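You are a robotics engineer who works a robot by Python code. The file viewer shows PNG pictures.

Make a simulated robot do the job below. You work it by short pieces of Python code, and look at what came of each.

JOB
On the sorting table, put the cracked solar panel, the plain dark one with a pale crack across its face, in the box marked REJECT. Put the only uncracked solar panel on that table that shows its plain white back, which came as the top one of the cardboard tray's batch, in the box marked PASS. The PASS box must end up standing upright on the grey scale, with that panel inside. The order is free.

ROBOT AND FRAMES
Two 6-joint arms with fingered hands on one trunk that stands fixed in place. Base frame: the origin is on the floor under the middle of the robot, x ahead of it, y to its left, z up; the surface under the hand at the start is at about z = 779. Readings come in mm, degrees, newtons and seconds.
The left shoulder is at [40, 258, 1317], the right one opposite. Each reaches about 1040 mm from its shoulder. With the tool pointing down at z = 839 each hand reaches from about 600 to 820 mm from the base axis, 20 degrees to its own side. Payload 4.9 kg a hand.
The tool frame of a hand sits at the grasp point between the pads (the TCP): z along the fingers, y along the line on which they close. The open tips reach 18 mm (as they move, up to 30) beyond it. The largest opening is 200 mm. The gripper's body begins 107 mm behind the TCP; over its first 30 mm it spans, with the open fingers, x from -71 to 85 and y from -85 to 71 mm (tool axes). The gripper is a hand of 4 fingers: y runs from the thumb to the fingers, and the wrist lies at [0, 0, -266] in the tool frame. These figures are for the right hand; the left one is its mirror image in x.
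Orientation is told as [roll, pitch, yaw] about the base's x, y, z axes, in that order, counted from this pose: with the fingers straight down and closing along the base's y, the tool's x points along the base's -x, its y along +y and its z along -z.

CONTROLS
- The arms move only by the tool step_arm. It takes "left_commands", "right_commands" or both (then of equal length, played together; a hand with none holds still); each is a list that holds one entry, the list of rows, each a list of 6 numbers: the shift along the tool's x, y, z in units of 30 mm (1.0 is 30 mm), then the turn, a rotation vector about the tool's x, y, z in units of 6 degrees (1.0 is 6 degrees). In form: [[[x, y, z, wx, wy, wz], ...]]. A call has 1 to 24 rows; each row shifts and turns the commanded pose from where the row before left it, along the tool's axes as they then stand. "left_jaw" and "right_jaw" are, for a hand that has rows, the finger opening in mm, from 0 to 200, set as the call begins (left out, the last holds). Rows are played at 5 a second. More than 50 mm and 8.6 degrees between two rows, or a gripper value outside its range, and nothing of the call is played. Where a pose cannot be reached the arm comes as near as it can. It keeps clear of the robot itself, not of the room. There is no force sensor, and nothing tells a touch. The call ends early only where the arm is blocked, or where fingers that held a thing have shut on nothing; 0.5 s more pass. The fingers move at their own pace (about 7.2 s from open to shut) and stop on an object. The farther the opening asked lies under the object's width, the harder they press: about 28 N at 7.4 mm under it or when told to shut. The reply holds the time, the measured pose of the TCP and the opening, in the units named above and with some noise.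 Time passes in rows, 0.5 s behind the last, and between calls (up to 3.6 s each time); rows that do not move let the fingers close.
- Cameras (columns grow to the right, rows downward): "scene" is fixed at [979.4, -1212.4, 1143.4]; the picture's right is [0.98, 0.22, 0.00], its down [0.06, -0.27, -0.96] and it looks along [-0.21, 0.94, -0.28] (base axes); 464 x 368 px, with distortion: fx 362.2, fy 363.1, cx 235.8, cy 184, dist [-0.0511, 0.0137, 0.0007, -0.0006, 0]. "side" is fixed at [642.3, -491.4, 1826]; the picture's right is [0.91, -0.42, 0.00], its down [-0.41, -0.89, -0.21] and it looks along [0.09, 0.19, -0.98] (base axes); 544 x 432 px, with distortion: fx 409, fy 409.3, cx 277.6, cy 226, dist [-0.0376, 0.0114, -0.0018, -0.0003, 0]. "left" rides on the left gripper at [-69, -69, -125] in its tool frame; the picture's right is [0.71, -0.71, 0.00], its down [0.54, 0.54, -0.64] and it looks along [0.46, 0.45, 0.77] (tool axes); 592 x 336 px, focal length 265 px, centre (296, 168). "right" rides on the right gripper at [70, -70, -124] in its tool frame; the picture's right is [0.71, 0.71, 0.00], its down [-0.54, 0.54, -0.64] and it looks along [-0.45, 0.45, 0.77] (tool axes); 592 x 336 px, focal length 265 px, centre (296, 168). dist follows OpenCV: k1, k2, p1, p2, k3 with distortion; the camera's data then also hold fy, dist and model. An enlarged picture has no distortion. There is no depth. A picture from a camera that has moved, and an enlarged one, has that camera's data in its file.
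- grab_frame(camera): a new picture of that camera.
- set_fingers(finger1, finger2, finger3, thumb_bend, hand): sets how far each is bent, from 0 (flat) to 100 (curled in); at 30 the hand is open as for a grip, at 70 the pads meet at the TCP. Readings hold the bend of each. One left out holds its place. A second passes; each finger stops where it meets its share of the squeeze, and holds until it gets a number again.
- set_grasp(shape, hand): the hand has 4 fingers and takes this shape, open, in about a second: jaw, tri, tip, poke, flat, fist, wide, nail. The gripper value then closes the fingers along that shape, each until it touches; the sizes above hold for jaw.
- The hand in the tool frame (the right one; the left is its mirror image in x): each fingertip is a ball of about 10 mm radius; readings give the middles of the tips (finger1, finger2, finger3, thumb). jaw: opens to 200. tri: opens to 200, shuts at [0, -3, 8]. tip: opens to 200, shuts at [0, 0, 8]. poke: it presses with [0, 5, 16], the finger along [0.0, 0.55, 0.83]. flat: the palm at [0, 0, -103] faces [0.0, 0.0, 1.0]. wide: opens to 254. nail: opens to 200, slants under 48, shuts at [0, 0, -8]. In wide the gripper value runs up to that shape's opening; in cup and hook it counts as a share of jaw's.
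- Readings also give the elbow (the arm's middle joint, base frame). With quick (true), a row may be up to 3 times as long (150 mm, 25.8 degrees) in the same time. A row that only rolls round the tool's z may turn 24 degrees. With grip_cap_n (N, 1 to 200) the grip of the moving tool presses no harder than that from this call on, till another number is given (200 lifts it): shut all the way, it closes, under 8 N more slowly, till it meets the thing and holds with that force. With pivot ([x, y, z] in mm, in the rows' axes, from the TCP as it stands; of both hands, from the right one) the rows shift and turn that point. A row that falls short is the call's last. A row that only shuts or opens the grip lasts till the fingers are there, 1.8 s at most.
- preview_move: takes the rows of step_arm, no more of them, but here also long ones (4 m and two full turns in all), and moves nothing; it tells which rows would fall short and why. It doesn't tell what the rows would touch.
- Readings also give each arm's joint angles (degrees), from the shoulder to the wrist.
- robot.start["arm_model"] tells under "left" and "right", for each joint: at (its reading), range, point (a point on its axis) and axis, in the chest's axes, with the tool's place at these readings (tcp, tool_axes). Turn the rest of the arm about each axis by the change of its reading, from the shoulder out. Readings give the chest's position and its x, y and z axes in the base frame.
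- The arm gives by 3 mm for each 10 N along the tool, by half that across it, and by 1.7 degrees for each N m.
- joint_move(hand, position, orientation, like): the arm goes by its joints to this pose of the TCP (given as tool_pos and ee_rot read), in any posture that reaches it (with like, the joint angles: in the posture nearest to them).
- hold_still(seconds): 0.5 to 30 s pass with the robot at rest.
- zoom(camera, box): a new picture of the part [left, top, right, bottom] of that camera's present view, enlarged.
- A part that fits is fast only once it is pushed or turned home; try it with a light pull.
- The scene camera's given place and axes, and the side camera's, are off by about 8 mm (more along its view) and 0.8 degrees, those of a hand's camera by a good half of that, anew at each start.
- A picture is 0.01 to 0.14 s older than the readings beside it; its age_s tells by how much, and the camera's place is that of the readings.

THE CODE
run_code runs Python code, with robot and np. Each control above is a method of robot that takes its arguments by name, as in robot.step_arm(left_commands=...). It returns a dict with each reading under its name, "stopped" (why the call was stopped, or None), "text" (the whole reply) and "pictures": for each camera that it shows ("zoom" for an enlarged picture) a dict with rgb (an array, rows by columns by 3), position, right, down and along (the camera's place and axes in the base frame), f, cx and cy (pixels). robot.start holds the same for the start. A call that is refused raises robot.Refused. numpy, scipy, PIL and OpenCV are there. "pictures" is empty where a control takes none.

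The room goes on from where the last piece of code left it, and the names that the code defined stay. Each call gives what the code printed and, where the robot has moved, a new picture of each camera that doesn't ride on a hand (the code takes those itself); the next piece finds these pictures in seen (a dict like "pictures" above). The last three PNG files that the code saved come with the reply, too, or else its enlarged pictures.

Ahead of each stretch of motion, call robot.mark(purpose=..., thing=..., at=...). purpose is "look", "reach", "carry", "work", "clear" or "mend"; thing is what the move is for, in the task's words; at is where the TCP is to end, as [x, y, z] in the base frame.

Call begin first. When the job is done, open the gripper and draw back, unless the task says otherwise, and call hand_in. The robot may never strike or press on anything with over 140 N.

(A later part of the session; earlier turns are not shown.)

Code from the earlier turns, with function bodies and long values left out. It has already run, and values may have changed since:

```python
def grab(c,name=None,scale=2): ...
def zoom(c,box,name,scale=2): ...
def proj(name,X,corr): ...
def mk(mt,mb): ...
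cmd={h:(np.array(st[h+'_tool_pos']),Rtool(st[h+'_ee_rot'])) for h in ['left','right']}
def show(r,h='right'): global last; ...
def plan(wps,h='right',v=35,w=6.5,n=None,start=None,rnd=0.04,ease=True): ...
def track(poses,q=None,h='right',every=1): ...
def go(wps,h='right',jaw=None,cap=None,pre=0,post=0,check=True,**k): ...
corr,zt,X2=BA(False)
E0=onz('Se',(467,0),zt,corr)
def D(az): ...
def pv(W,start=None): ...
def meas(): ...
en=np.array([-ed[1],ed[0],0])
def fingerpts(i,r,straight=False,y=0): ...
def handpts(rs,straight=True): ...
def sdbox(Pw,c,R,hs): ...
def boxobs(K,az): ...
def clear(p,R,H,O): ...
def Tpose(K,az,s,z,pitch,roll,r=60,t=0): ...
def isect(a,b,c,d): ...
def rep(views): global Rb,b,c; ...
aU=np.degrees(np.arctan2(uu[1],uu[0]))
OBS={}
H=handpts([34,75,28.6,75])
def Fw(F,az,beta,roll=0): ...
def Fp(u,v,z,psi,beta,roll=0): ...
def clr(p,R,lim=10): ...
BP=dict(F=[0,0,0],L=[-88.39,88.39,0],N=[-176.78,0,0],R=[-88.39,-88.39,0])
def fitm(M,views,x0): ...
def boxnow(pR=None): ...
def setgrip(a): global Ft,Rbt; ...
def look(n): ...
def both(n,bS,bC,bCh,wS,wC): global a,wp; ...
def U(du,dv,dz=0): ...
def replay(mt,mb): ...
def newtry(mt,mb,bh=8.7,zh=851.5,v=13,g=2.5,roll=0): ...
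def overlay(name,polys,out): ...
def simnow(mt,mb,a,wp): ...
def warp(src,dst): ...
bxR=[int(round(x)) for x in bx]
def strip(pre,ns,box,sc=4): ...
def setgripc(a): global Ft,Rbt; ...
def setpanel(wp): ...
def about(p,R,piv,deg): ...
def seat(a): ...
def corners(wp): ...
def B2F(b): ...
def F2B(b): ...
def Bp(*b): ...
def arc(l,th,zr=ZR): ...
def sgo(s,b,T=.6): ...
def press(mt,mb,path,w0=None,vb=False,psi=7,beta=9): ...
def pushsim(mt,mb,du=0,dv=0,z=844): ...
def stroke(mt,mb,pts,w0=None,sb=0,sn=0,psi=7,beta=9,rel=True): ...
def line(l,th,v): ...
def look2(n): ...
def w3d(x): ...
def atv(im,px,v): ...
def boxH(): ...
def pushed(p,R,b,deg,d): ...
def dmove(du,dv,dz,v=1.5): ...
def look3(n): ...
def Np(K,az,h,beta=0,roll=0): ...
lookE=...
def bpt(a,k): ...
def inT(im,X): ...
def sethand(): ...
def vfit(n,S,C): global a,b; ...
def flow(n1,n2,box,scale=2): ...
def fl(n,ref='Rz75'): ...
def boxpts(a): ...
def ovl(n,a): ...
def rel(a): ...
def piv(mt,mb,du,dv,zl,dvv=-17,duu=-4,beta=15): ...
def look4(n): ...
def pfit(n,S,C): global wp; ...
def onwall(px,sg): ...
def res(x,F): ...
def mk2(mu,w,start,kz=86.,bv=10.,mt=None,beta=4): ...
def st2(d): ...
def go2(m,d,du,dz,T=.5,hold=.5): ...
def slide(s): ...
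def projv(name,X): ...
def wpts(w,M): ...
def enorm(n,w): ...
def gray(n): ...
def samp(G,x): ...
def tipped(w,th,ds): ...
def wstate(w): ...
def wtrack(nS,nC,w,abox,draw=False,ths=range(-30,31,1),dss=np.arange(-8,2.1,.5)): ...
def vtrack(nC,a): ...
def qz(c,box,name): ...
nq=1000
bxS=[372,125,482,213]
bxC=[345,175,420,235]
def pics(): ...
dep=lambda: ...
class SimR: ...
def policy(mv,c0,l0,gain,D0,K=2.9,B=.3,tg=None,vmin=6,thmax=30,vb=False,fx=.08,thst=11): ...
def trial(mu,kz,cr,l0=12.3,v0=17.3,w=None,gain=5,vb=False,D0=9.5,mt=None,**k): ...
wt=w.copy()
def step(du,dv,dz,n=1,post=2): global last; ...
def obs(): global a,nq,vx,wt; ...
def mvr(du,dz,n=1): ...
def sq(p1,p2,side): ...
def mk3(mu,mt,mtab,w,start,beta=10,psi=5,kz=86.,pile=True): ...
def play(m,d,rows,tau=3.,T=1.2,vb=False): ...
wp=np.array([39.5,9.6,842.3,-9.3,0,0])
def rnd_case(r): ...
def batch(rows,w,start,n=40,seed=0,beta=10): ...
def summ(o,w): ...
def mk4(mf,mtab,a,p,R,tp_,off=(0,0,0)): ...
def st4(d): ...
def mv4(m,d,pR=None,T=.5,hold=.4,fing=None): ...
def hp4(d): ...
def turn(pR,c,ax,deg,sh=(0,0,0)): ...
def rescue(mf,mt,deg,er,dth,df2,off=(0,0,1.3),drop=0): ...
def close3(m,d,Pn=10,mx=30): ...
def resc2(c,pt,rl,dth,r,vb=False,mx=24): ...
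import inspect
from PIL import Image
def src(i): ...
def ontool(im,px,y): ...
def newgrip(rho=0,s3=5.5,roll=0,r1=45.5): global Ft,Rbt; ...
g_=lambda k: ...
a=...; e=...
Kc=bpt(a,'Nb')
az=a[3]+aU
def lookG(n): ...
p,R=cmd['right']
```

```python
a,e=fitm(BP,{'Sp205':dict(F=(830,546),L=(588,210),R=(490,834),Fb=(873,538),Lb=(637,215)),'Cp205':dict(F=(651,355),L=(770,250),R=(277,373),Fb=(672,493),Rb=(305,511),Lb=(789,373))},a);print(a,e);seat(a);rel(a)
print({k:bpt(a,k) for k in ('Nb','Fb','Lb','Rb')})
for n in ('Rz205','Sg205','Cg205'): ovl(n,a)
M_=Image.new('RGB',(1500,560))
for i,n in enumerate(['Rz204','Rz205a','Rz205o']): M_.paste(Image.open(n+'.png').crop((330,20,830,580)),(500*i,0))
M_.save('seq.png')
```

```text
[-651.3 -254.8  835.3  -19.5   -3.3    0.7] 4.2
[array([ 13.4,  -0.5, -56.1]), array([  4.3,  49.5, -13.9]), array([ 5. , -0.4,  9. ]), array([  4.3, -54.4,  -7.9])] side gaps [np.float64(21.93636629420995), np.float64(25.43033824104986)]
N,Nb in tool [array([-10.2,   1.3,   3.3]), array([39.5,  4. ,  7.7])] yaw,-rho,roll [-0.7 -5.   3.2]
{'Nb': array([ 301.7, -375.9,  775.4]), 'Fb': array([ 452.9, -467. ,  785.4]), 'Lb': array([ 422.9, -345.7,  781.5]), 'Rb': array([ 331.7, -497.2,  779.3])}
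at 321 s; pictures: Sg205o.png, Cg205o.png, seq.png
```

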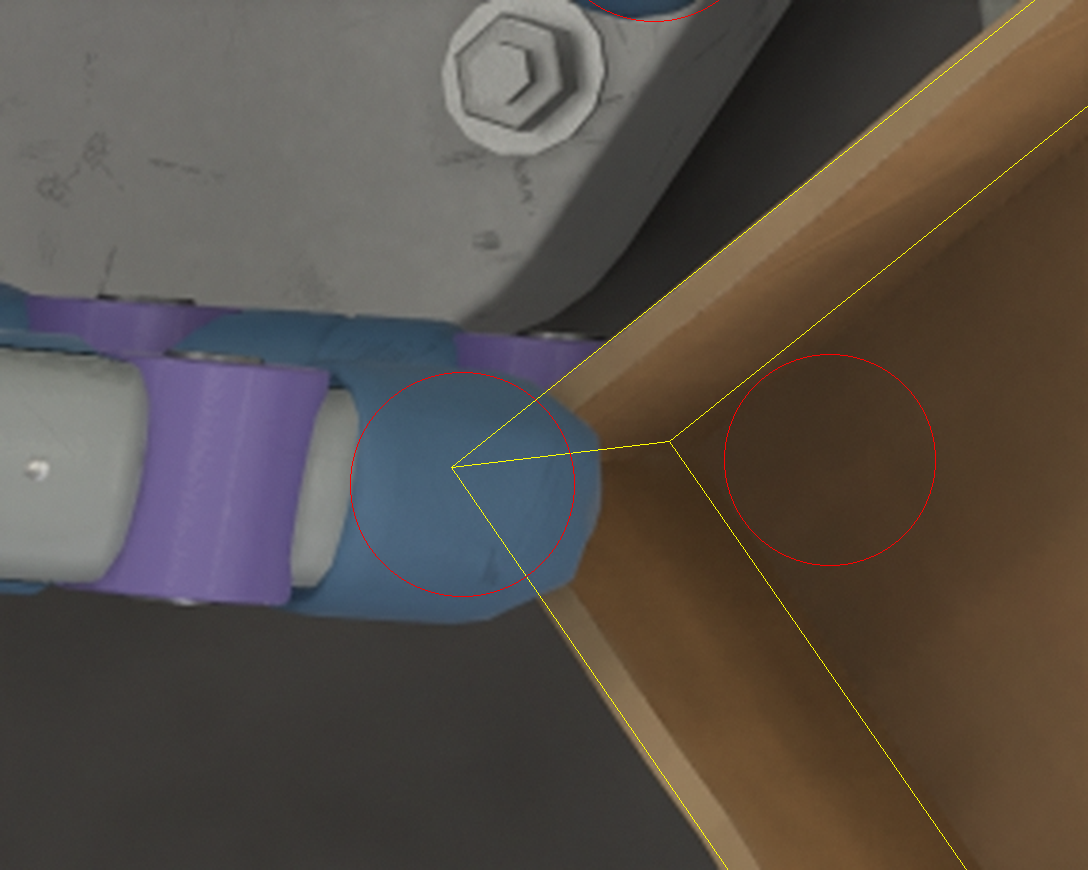

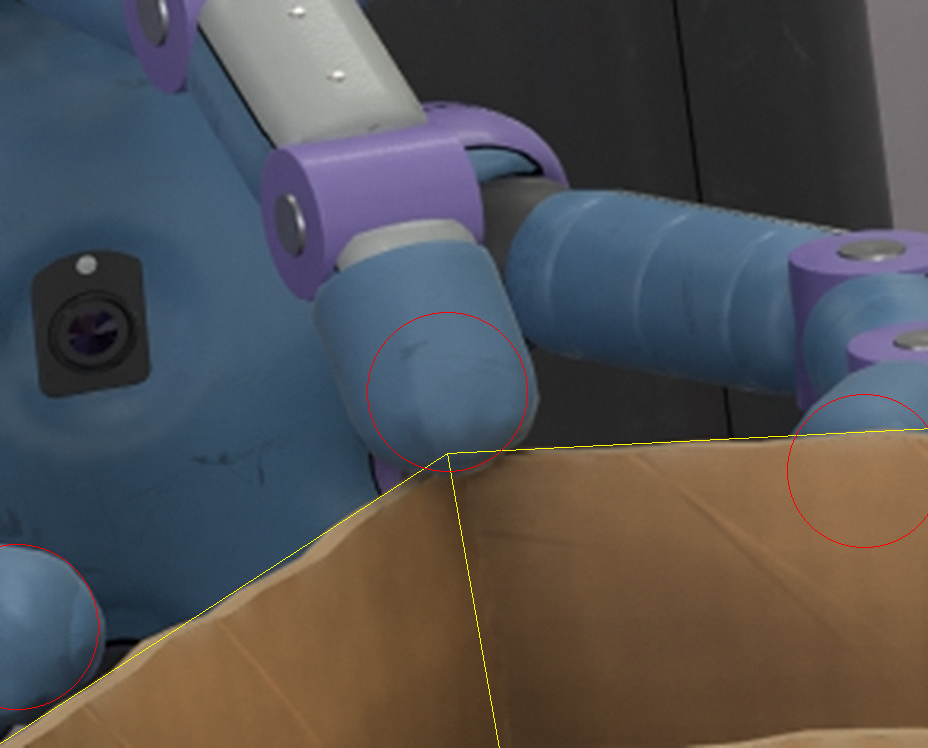

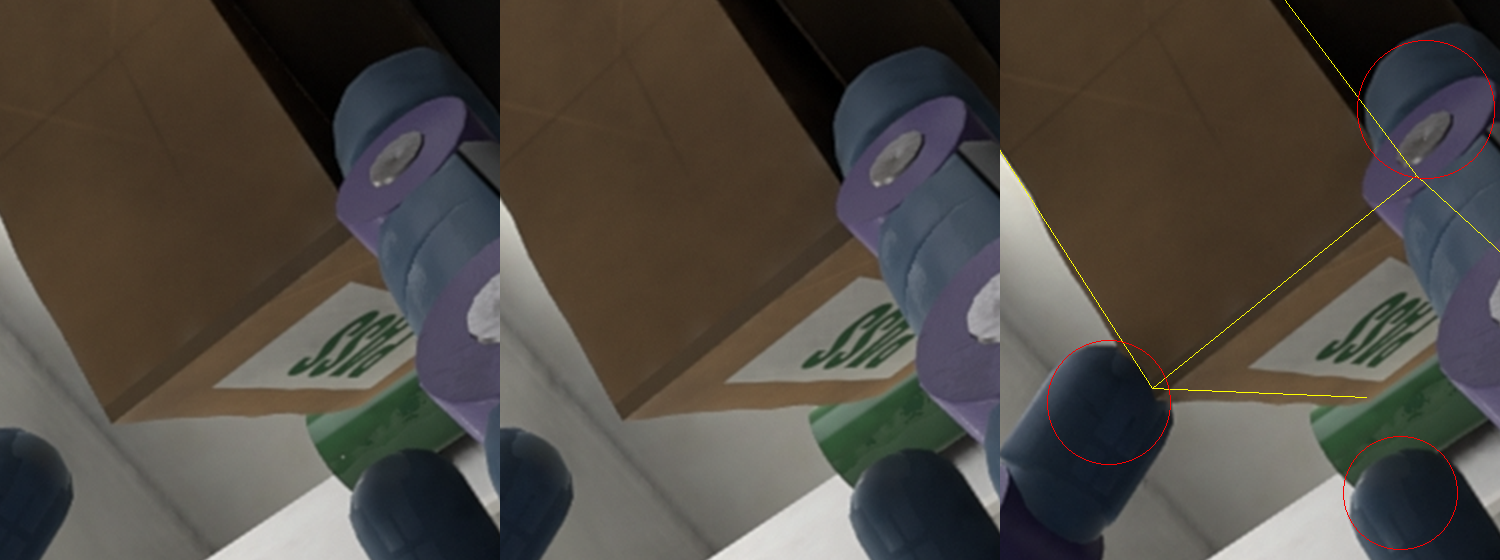

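```python
setgripc(a)
robot.mark(purpose="reach",thing="white-backed solar panel, with the PASS box's far corner",at=[float(x) for x in Bp(-10,17,850,5.5,13,0)[0]])
p,R=cmd['right'];go([(p+[0,0,14],R),(p+[0,0,28]+8*D(az),R)],v=9);print(boxnow())
lookG(206);lookE(206)
print('label',flow('Rz205','Rz206',(640,310,745,395)),'x',flow('Rz205','Rz206',(400,10,560,160)))
```

```text
Ft [-25.7  -0.1 181.7]
t 322.7 stop None pos [301.5, -377.3, 843.3] rot [-52.5, -86.8, 22.1] gap 58.4 bend [51.0, 53.0, 67.0, 53.0]
  q [-56.5, -3.7, 0.0, 115.7, -121.7, -46.0, 59.2] tips [[44.4, 3.7, 21.5], [0.5, 51.4, 9.1], [-19.1, 0.6, 6.4], [0.2, -52.7, 7.9]]
  cmd [ 299.7 -377.6  844. ] [-49.  -87.   18.3]
   ["right joints allow a turn about the tool's z of: [110.0, -230.0]"]
[-641.7 -255.7  862.8  -19.1   -3.3    0.5]
Sg206 (435, 544, 3) 5450.2 2160.1 -1207.1
Cg206 (374, 464, 3) 4078.1 2151.9 119.4
Rz206 (336, 592, 3) 523.0 258.5 233.1
Sp206 (435, 544, 3) 1663.6 714.0 -199.7
Cp206 (374, 464, 3) 1356.6 861.5 97.7
label (array([ 7.6, -4.7]), 0.94) x (array([3.1, 3.1]), 0.933)
at 323 s; pictures: scene, side, Rz206.png, Sp206.png, Cp206.png
```

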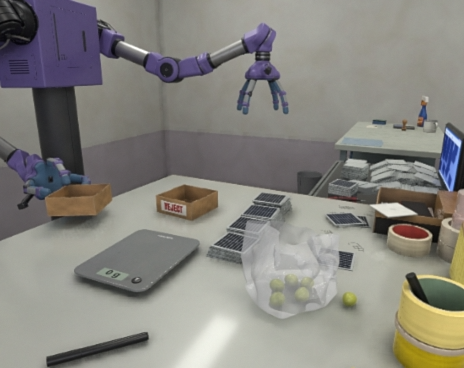

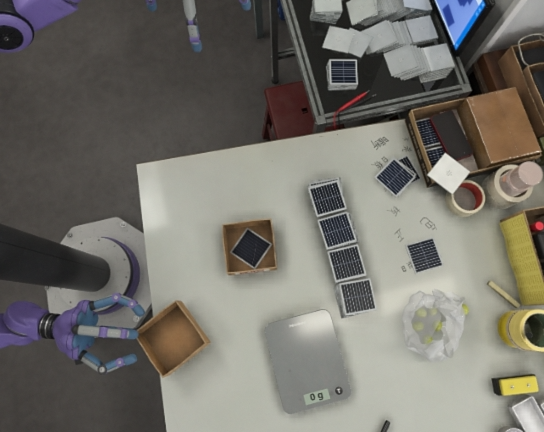

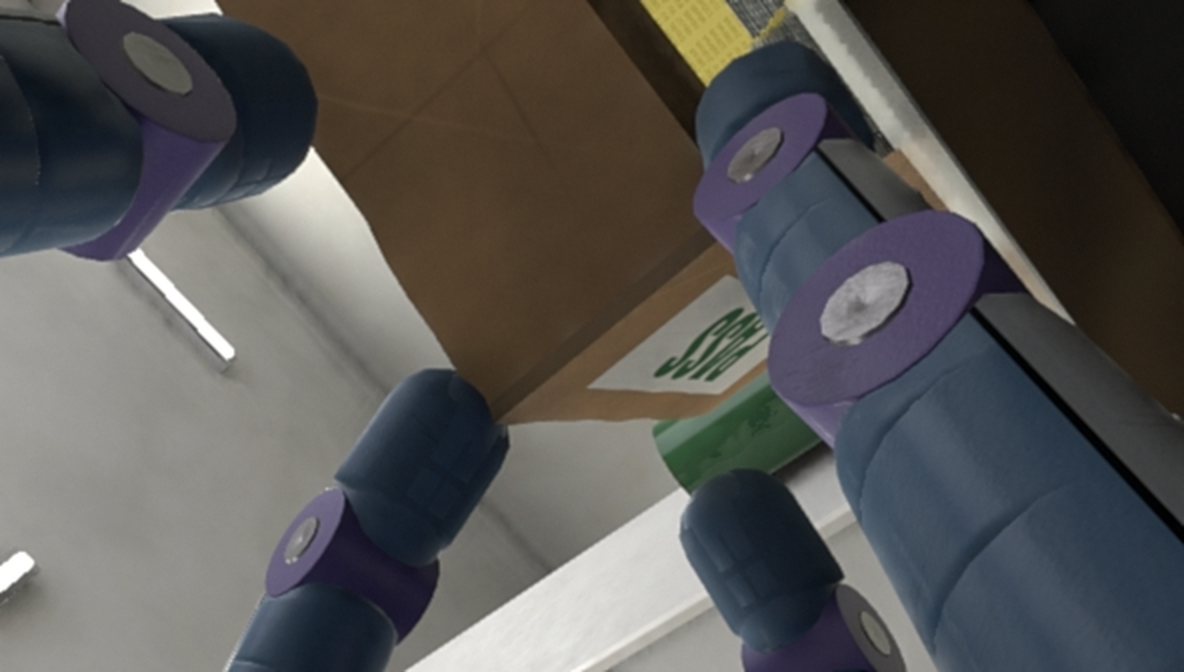

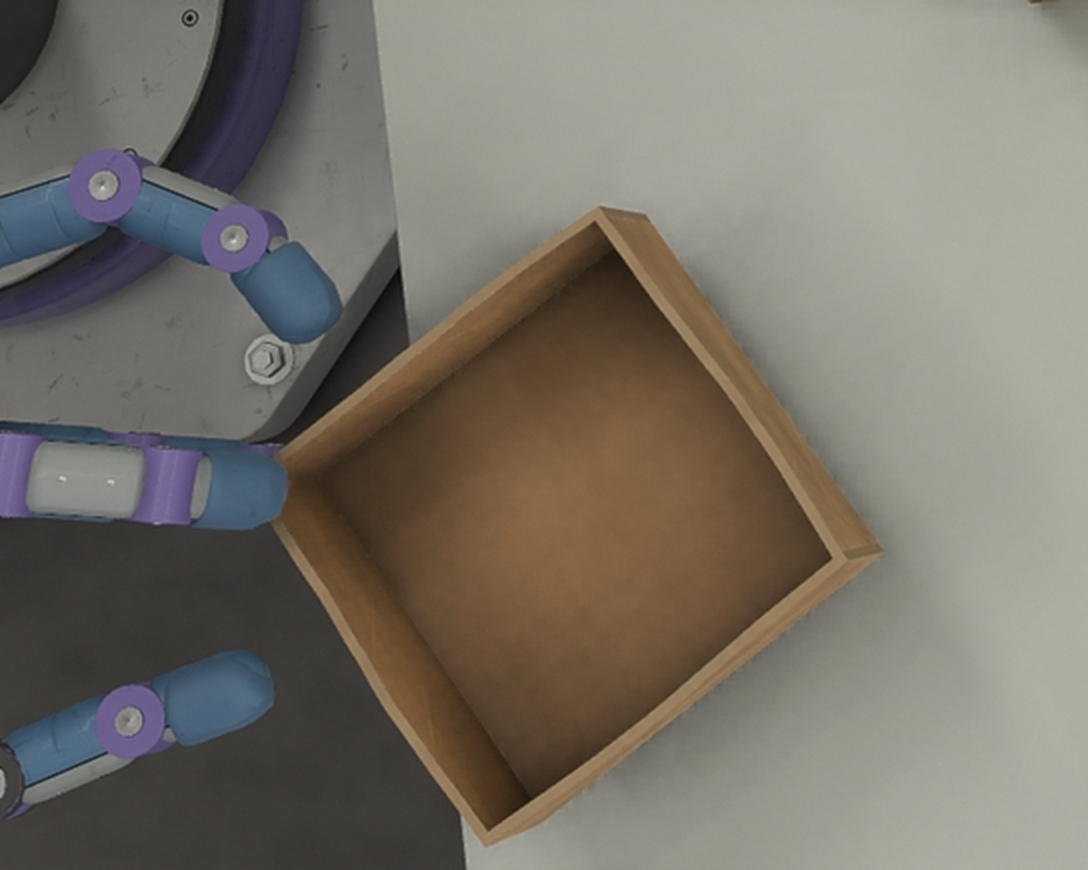

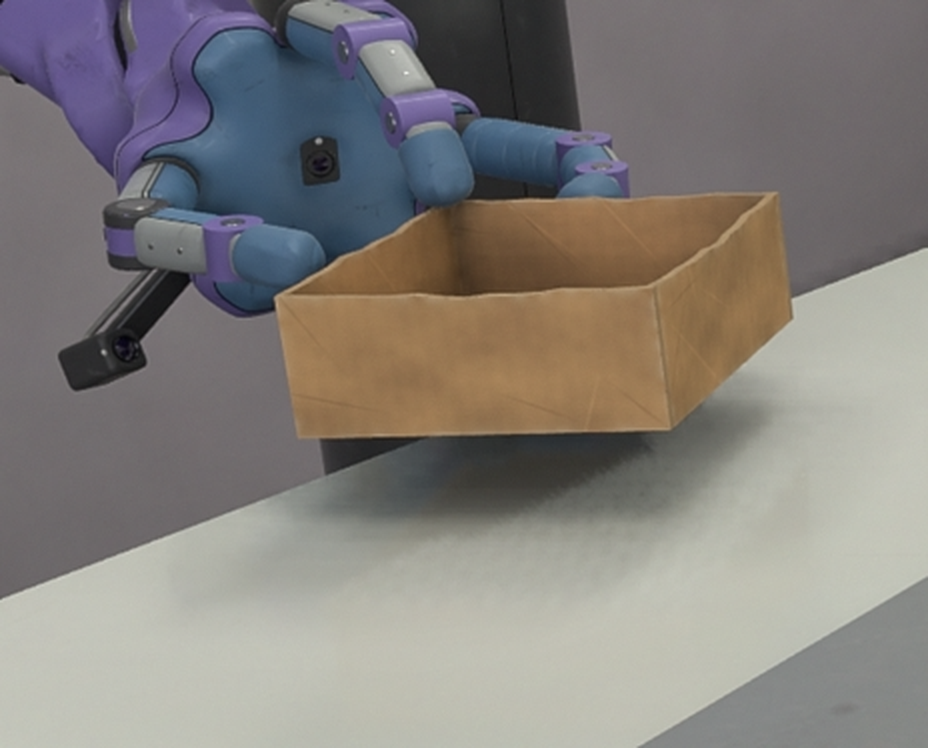

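```python
a,e=fitm(BP,{'Sp206':dict(F=(842,556),L=(598,206),R=(485,848),Fb=(885,550),Lb=(648,214)),'Cp206':dict(F=(654,285),L=(777,191),R=(275,296),Fb=(670,429),Rb=(298,438),Lb=(793,317))},boxnow());print(a,e);seat(a);rel(a)
for n in ('Rz206','Sg206','Cg206'): ovl(n,a)
print(bxS,bxC,nq,wt,wp,corners(wp))
```

```text
[-643.7 -257.6  861.7  -20.2   -3.    -0.5] 3.8
[array([ 12.4,  -0.2, -55.2]), array([  2.4,  48.7, -12.1]), array([ 2.8, -1.4,  9.4]), array([  4.2, -55.3,  -8.1])] side gaps [np.float64(22.735745855267396), np.float64(26.147143093142375)]
N,Nb in tool [array([-9.5,  2.4,  4.5]), array([40.2,  4.1,  8.7])] yaw,-rho,roll [-1.6 -4.8  2.1]
[372, 125, 482, 213] [345, 175, 420, 235] 1021 [ 39.5   9.4 842.9  -9.2   0.   -0.2] [ 39.5   9.6 842.3  -9.3   0.    0. ] [[-15.8  18.7 842.3]
 [ 48.6  64.9 842.3]
 [ 94.8   0.5 842.3]
 [ 30.4 -45.7 842.3]]
at 323 s; pictures: Rz206o.png, Sg206o.png, Cg206o.png
```

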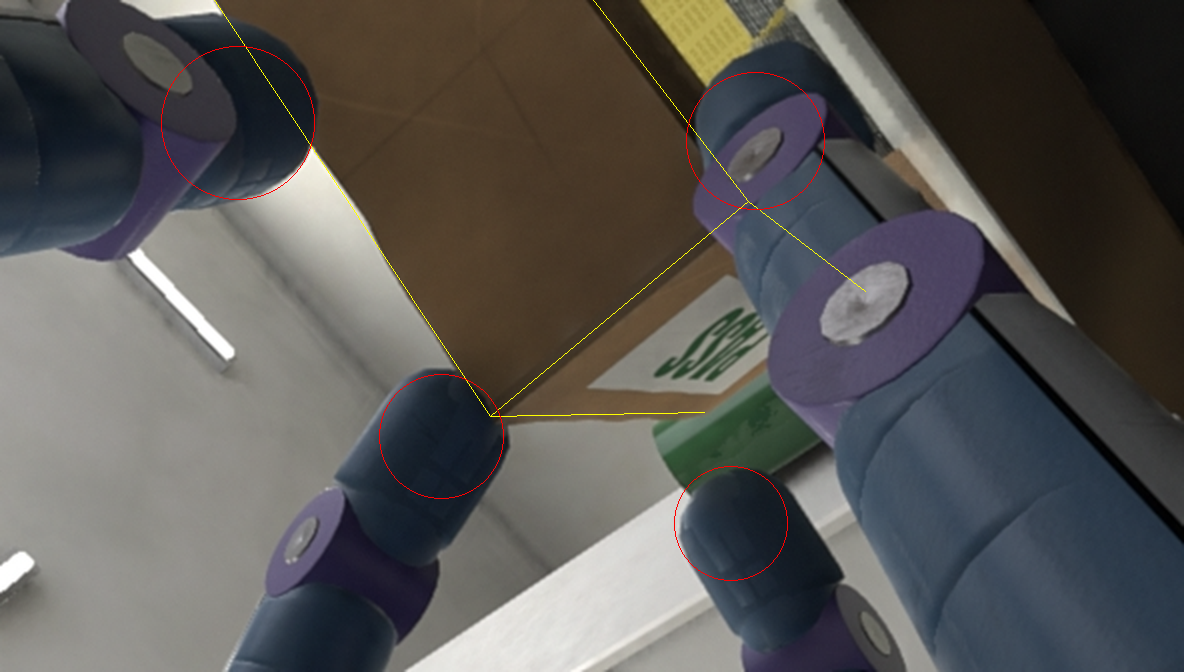

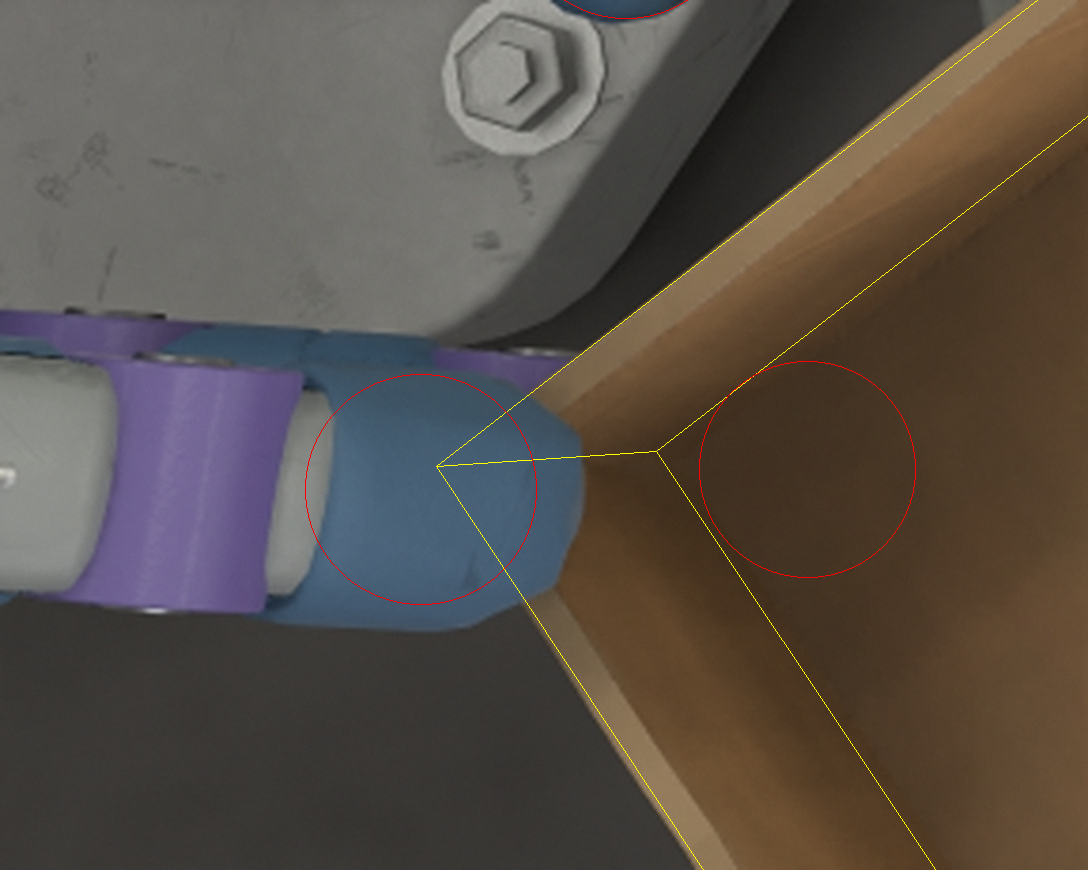

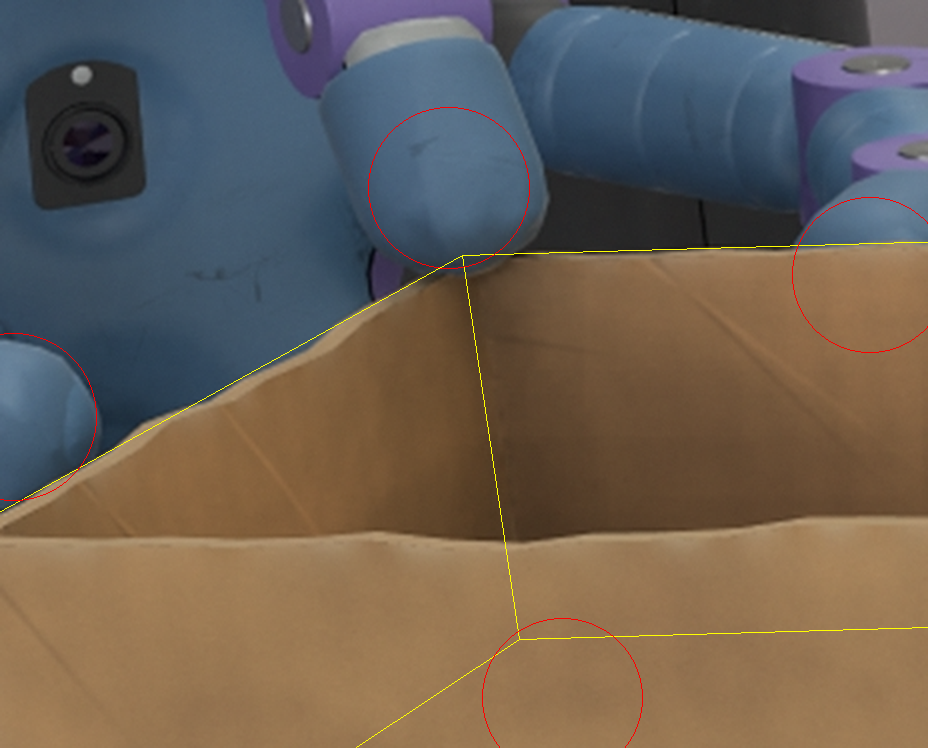

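```python
setgripc(a);H.update(handpts([44.6,51.4,19,52.7]));f1_=H['f1'];sethand();H['f2']=np.array(fingerpts(1,51.4));H['f4']=np.array(fingerpts(3,52.7))
ang=(5.5,11.5,0)
W=[Fw([520,-468,895],-27,-1),Fw([660,-450,922],-18,2),Fw([860,-390,930],-10,7),Bp(-45,13,870,*ang),Bp(-1,16.5,863,*ang),Bp(-7.5,16.5,852,*ang)]
rows,poses=plan(W[:-1],v=26,w=2.2,rnd=.03);print(len(rows));track(poses,every=5);cl=[clr(p,R,12) for p,R in poses];print(cl);t=pv(W);print(t)
if 'every row' in t and not any(cl):
    go(W[:-1],v=26,w=2.2,rnd=.03);go(W[-1:],v=5);print(F2B(boxnow()));look3(207)
    print('label',flow('Rz206','Rz207',(640,310,745,395)),'x',flow('Rz206','Rz207',(400,10,560,160)))
```

```text
Ft [-24.1  -0.3 181.9]
29
0 [ 308.  -379.2  849.9] [-44.3 -86.8  14.3] [ -56.5   -3.1    0.   117.2 -120.2  -44.4   57.2] 0.0
5 [ 415.8 -392.5  900.7] [-18.8 -84.3  -2.8] [-47.7  12.4   0.  125.1 -85.2 -34.3  24.2] 0.0
10 [ 540.  -387.1  927. ] [-11.9 -81.4  -2.5] [-30.   19.1   0.  121.7 -45.8 -30.  -12.5] 0.0
15 [ 665.5 -364.6  942.1] [ -8.1 -78.3  -1.2] [ -9.5  13.9   0.  110.6 -11.7 -30.5 -50.4] 0.0
20 [ 791.1 -339.3  945.6] [ -6.6 -75.9  -0.4] [ 10.5   7.2   0.   91.6  -0.6 -31.3 -67.8] 0.0
25 [ 916.9 -314.9  946.6] [ -5.4 -73.7   0.4] [ 31.7   3.3   0.   63.5  -0.4 -25.1 -75.3] 0.0
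28 [ 971.  -316.9  940.4] [ -5.2 -73.5   0.5] [ 43.9   3.1   0.   42.8  -5.  -15.5 -76.1] 0.0
[{}, {}, {}, {}, {}, {}, {}, {}, {}, {}, {}, {}, {}, {}, {}, {}, {}, {}, {}, {}, {}, {}, {}, {}, {}, {}, {}, {}, {}]
every row is in reach
t 328.0 stop None pos [868.6, -321.2, 945.9] rot [-6.9, -74.8, 1.3] gap 56.1 bend [53.0, 53.0, 65.0, 53.0]
  q [22.9, 4.4, 0.0, 75.7, 0.1, -28.0, -73.4] tips [[41.8, 4.2, 21.4], [0.5, 51.4, 9.1], [-22.0, -0.5, 8.8], [0.2, -52.7, 7.9]]
  cmd [ 866.6 -323.9  946.6] [ -5.8 -74.6   0.1]
   ["right joints allow a turn about the tool's z of: [240.0, -100.0]"]
t 329.4 stop None pos [972.6, -316.6, 938.5] rot [-6.3, -73.6, 1.9] gap 56.1 bend [53.0, 53.0, 65.0, 53.0]
  q [44.7, 3.1, 0.0, 41.0, -4.6, -14.1, -77.5] tips [[41.8, 4.2, 21.4], [0.5, 51.4, 9.1], [-22.9, -0.1, 8.5], [0.2, -52.7, 7.9]]
  cmd [ 971.  -316.9  940.4] [ -5.2 -73.5   0.5]
   ["right joints allow a turn about the tool's z of: [250.0, -100.0]"]
t 330.7 stop None pos [966.7, -314.3, 928.9] rot [-6.3, -73.5, 1.9] gap 56.1 bend [53.0, 53.0, 65.0, 53.0]
  q [43.1, 2.9, 0.0, 42.3, -5.9, -14.0, -76.4] tips [[41.8, 4.2, 21.4], [0.5, 51.4, 9.1], [-23.4, -0.4, 9.5], [0.2, -52.7, 7.9]]
  cmd [ 964.6 -315.6  929.4] [ -5.2 -73.5   0.5]
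   ["right joints allow a turn about the tool's z of: [250.0, -100.0]"]
[ -5.7  18.9 851.6   5.8  11.4  -0.3]
Rz207 (336, 592, 3) 523.0 258.5 233.1
S207 (435, 544, 3) 1987.9 -459.8 496.1
C207 (374, 464, 3) 2180.4 -660.7 59.4
Traceback (most recent call last):
  File "code251", line 7, in <module>
    print('label',flow('Rz206','Rz207',(640,310,745,395)),'x',flow('Rz206','Rz207',(400,10,560,160)))
                  ~~~~^^^^^^^^^^^^^^^^^^^^^^^^^^^^^^^^^^^
  File "code162", line 8, in flow
    cc,M=cv2.findTransformECC(A[y0:y1,x0:x1],B,M,cv2.MOTION_TRANSLATION,(3,100,1e-5),None,3)
         ~~~~~~~~~~~~~~~~~~~~^^^^^^^^^^^^^^^^^^^^^^^^^^^^^^^^^^^^^^^^^^^^^^^^^^^^^^^^^^^^^^^
cv2.error: OpenCV(4.12.0) /io/opencv/modules/video/src/ecc.cpp:589: error: (-7:Iterations do not converge) The algorithm stopped before its convergence. The correlation is going to be minimized. Images may be uncorrelated or non-overlapped in function 'findTransformECC'
at 331 s; pictures: scene, side, Rz207.png, S207.png, C207.png
```

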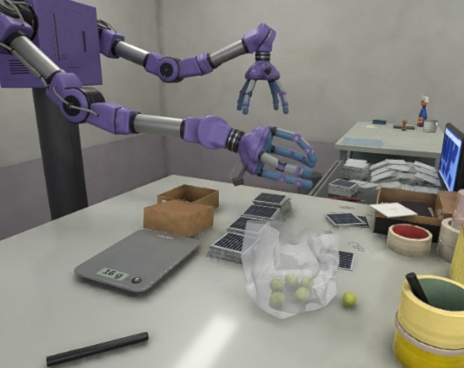

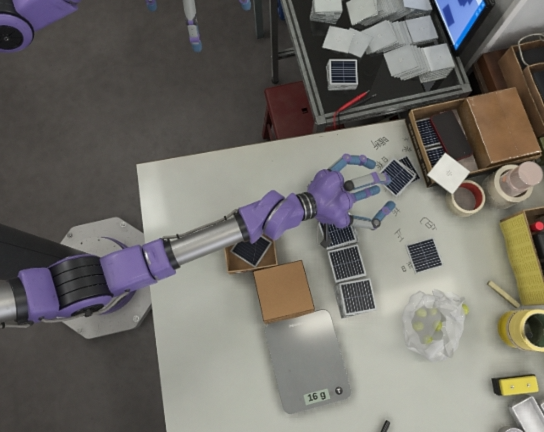

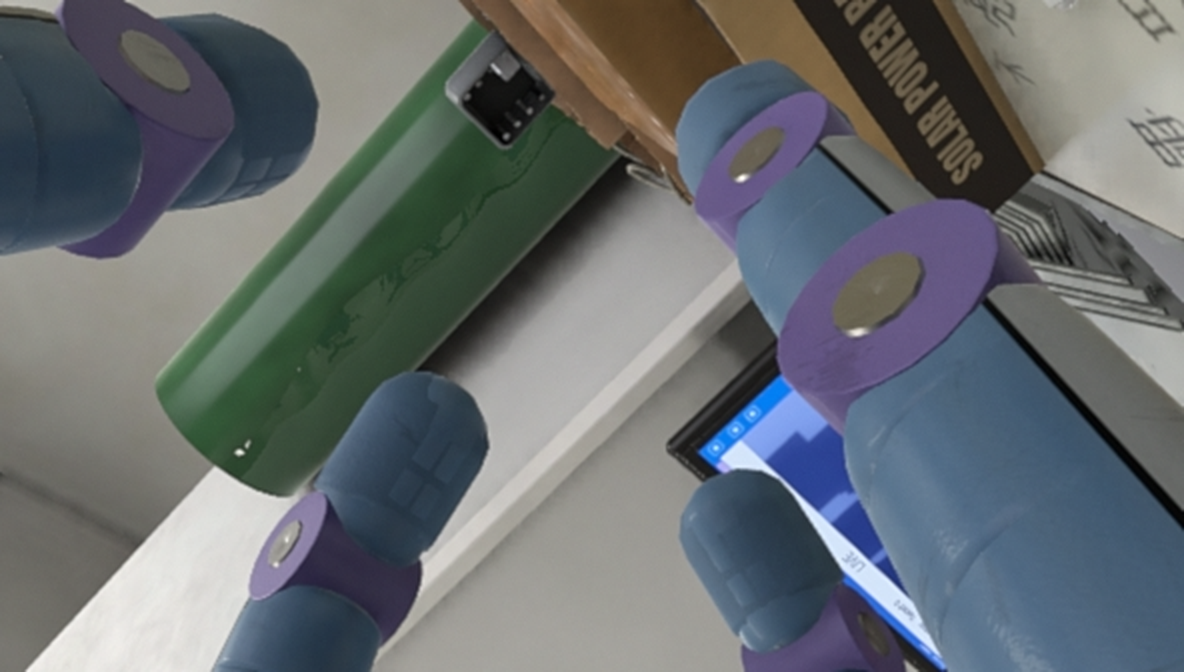

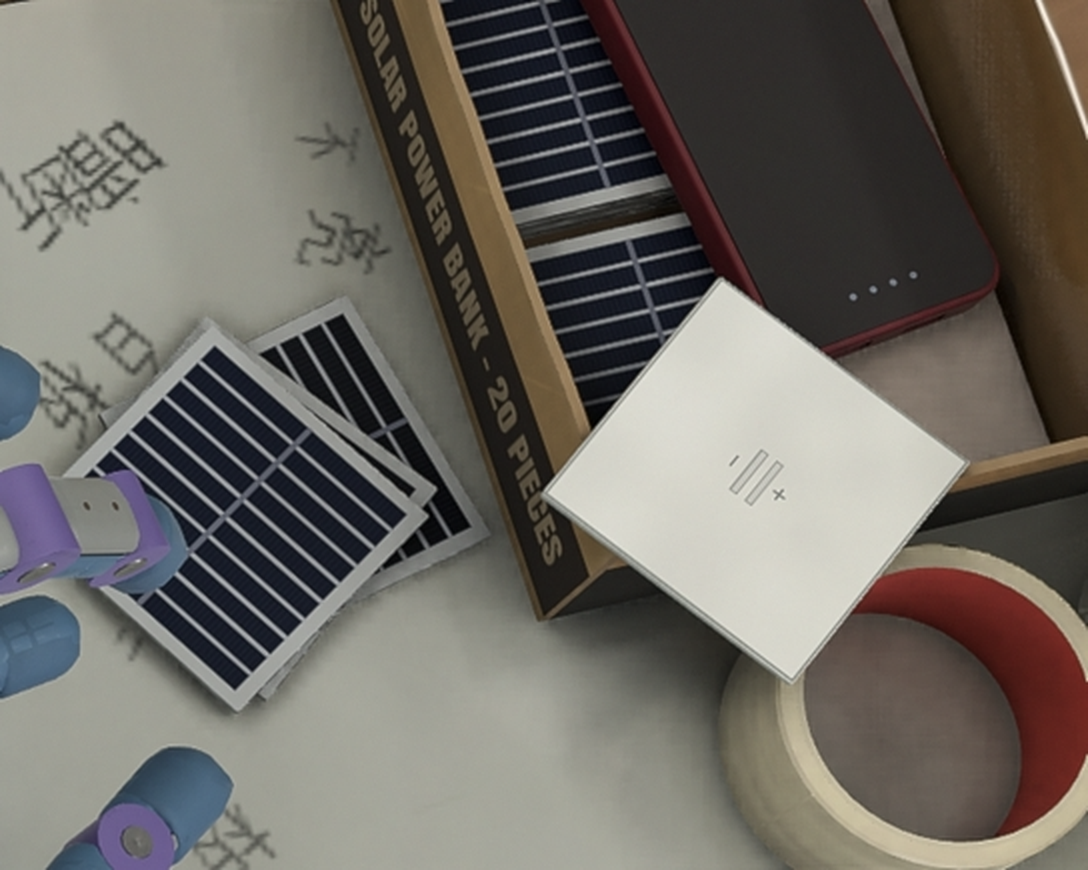

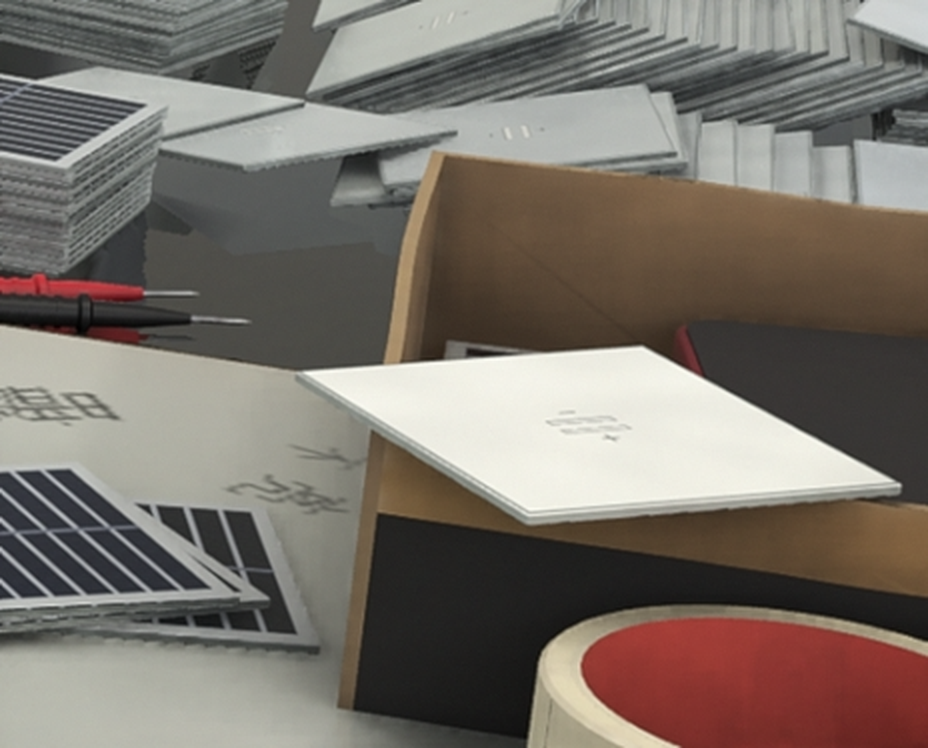

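```python
zoom('side',[205,210,355,330],'Sd208');zoom('scene',[125,165,235,253],'Cd208');grab('side','Sf208')
```

```text
Sd208 (435, 544, 3) 1476.3 263.0 57.7
Cd208 (374, 464, 3) 1518.7 467.1 81.7
at 331 s; pictures: Sd208.png, Cd208.png, Sf208.png
```

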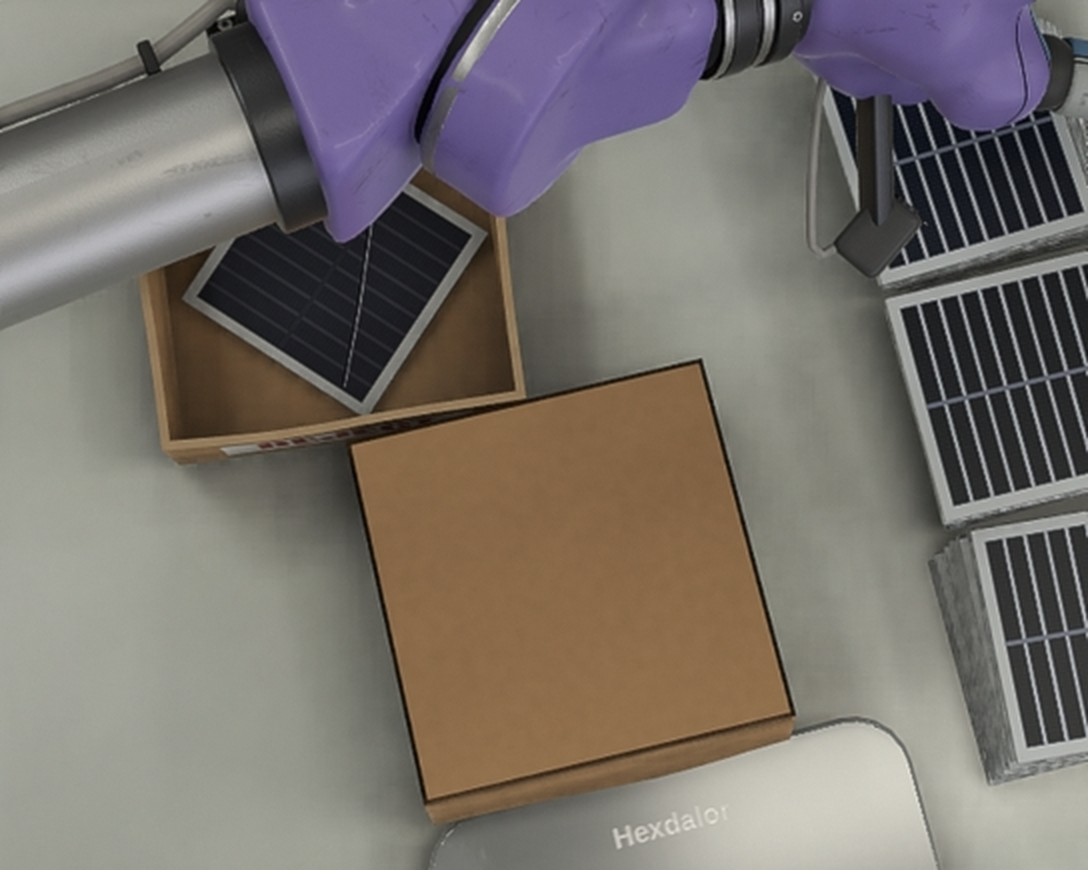

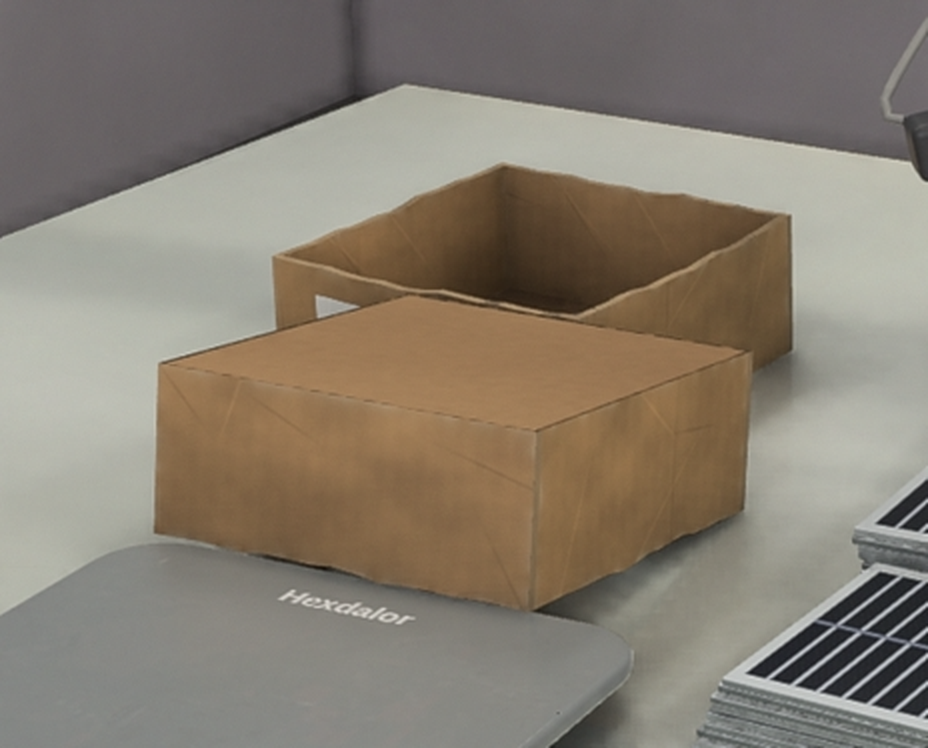

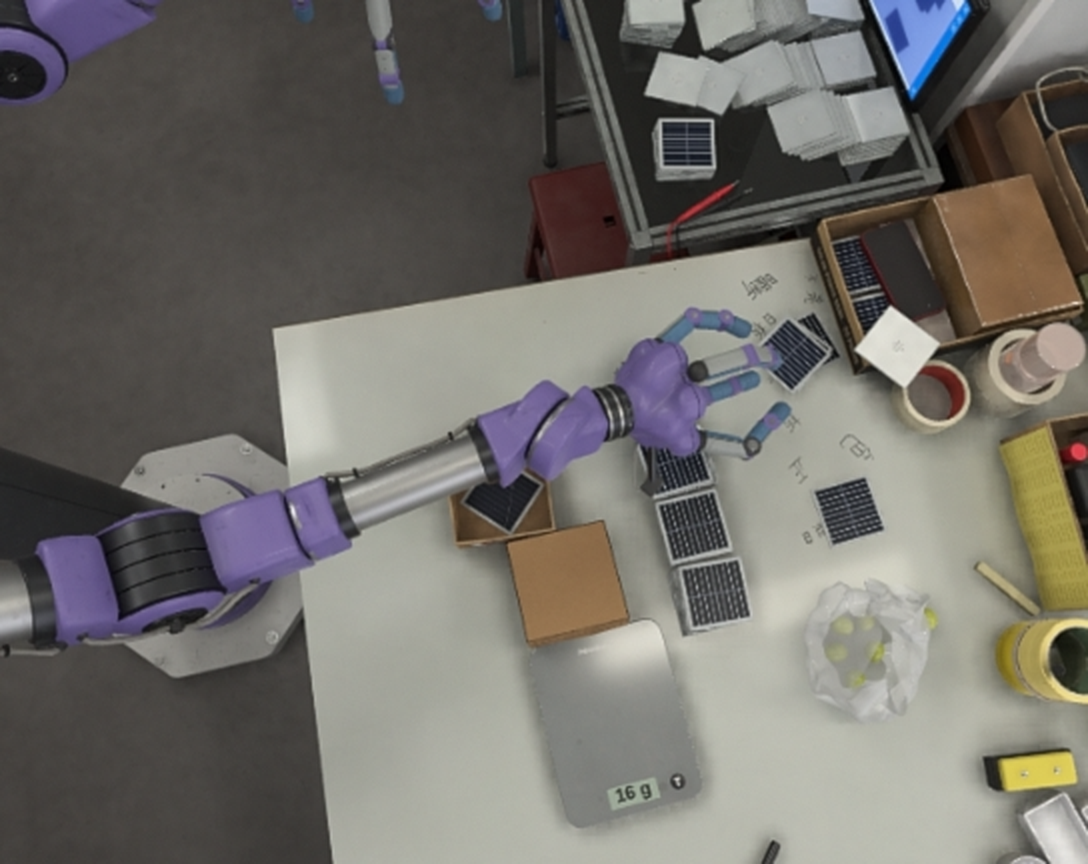

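```python
SQ={'a':[62.5,62.5,0],'b':[-62.5,62.5,0],'c':[-62.5,-62.5,0],'d':[62.5,-62.5,0]};SQ.update({k.upper():[v[0],v[1],-50] for k,v in list(SQ.items())})
pb,e=fitm(SQ,{'Sd208':dict(a=(702,358),b=(348,445),c=(425,804),d=(795,713),C=(431,824)),'Cd208':dict(a=(751,351),b=(407,295),c=(159,363),d=(538,430),C=(154,532),D=(533,611),A=(744,510))},[-450,-180,837,0,0,0]);print('PASS',w3d(pb[:3]),pb[3]+aU,pb[4:],e)
rb,e=fitm(SQ,{'Sd208':dict(c=(163,450),d=(525,397),C=(179,465)),'Cd208':dict(a=(791,214),b=(501,163),c=(272,256),A=(792,348))},[-490,-50,828,0,0,0]);print('REJ',w3d(rb[:3]),rb[3]+aU,rb[4:],e)
print(OBS['rej']);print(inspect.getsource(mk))
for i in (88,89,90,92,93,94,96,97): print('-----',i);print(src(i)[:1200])
```

```text
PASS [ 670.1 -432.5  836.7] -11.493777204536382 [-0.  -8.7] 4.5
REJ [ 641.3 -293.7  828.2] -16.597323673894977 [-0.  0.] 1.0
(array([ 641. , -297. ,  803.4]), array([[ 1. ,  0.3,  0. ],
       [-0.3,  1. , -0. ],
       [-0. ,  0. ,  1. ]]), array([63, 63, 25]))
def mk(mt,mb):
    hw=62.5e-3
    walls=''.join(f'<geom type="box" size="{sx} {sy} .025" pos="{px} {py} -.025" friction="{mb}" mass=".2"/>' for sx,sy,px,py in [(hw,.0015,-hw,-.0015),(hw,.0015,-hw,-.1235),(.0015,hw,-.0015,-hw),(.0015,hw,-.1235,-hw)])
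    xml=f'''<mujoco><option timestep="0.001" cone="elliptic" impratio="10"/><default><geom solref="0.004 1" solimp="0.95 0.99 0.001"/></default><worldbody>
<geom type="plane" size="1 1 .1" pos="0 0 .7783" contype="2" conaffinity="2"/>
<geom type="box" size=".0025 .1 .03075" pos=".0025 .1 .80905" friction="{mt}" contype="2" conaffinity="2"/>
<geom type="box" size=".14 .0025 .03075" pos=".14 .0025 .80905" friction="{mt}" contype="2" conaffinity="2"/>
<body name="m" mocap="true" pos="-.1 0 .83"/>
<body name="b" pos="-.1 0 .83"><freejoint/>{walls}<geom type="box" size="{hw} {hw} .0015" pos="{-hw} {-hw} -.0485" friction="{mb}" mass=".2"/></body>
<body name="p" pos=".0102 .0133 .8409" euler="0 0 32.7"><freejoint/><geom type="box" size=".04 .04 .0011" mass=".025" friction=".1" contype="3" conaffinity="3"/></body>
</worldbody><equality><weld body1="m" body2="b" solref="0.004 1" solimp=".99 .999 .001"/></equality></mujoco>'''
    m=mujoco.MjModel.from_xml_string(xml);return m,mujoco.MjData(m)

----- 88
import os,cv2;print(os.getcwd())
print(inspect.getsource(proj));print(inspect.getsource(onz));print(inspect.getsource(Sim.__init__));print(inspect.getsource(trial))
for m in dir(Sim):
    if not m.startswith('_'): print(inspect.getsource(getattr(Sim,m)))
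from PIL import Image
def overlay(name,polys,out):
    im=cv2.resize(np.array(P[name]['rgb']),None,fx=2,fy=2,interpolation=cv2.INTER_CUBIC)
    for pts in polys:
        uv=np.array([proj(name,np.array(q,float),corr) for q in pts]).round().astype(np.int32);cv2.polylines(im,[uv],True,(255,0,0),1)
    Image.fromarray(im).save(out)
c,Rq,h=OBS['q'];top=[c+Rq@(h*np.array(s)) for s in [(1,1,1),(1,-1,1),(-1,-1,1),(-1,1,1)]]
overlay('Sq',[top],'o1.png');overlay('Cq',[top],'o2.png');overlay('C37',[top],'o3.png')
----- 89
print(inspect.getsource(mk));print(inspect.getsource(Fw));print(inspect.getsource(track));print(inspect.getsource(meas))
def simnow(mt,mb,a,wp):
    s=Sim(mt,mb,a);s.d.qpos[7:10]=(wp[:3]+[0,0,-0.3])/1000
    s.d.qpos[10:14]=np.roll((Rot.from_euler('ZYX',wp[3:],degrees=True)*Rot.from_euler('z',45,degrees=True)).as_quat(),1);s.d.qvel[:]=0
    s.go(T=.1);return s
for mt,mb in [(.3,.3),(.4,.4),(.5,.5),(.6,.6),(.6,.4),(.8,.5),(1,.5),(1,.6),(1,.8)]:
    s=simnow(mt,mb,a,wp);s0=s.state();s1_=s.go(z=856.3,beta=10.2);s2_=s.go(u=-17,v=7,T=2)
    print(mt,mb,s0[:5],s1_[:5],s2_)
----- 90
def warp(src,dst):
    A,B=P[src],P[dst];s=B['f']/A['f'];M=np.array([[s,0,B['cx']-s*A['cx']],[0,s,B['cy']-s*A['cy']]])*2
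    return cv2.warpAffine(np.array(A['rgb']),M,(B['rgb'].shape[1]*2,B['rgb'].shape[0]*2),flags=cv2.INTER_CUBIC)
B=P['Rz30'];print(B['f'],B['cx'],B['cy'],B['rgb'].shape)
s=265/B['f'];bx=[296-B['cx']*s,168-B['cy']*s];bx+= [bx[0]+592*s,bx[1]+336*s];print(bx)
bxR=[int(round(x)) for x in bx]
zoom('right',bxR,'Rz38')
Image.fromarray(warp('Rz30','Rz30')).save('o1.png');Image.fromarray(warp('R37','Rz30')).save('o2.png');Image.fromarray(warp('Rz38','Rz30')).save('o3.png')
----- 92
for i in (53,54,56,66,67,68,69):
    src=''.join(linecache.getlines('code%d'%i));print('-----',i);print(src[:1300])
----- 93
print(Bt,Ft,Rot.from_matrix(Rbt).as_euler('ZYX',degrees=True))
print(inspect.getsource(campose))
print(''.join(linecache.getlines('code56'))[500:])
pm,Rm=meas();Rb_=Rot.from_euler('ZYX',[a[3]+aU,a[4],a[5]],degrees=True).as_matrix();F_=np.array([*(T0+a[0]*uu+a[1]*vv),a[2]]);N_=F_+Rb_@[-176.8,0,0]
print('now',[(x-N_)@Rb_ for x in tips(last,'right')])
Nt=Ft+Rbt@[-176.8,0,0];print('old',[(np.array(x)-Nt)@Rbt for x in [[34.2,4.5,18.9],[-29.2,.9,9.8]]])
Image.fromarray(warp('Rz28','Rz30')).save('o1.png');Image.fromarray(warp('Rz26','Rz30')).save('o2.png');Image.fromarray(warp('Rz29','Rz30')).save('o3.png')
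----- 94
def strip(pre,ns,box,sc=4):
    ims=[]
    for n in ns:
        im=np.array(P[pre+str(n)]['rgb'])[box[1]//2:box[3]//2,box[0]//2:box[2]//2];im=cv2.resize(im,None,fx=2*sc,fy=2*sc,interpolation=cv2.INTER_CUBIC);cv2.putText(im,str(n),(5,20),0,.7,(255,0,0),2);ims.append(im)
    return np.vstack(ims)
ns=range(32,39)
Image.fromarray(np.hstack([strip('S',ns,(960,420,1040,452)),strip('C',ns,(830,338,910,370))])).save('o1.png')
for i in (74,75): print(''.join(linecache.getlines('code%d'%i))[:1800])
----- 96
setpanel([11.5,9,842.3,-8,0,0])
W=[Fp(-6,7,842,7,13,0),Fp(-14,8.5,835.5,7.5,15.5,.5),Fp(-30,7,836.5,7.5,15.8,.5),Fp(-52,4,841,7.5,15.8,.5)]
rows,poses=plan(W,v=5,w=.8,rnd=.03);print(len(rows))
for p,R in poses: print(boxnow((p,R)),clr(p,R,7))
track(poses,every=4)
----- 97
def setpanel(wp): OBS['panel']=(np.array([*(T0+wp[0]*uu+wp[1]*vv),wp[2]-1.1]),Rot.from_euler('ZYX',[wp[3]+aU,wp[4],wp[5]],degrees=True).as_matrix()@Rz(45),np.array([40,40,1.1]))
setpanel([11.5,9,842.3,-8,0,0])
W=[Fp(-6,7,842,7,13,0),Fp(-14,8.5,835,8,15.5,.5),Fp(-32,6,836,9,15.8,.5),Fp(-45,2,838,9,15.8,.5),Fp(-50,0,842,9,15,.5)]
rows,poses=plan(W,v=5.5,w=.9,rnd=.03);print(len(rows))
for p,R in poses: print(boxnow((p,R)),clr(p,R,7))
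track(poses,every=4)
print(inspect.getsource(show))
at 331 s; pictures: none, as the robot has not moved
```

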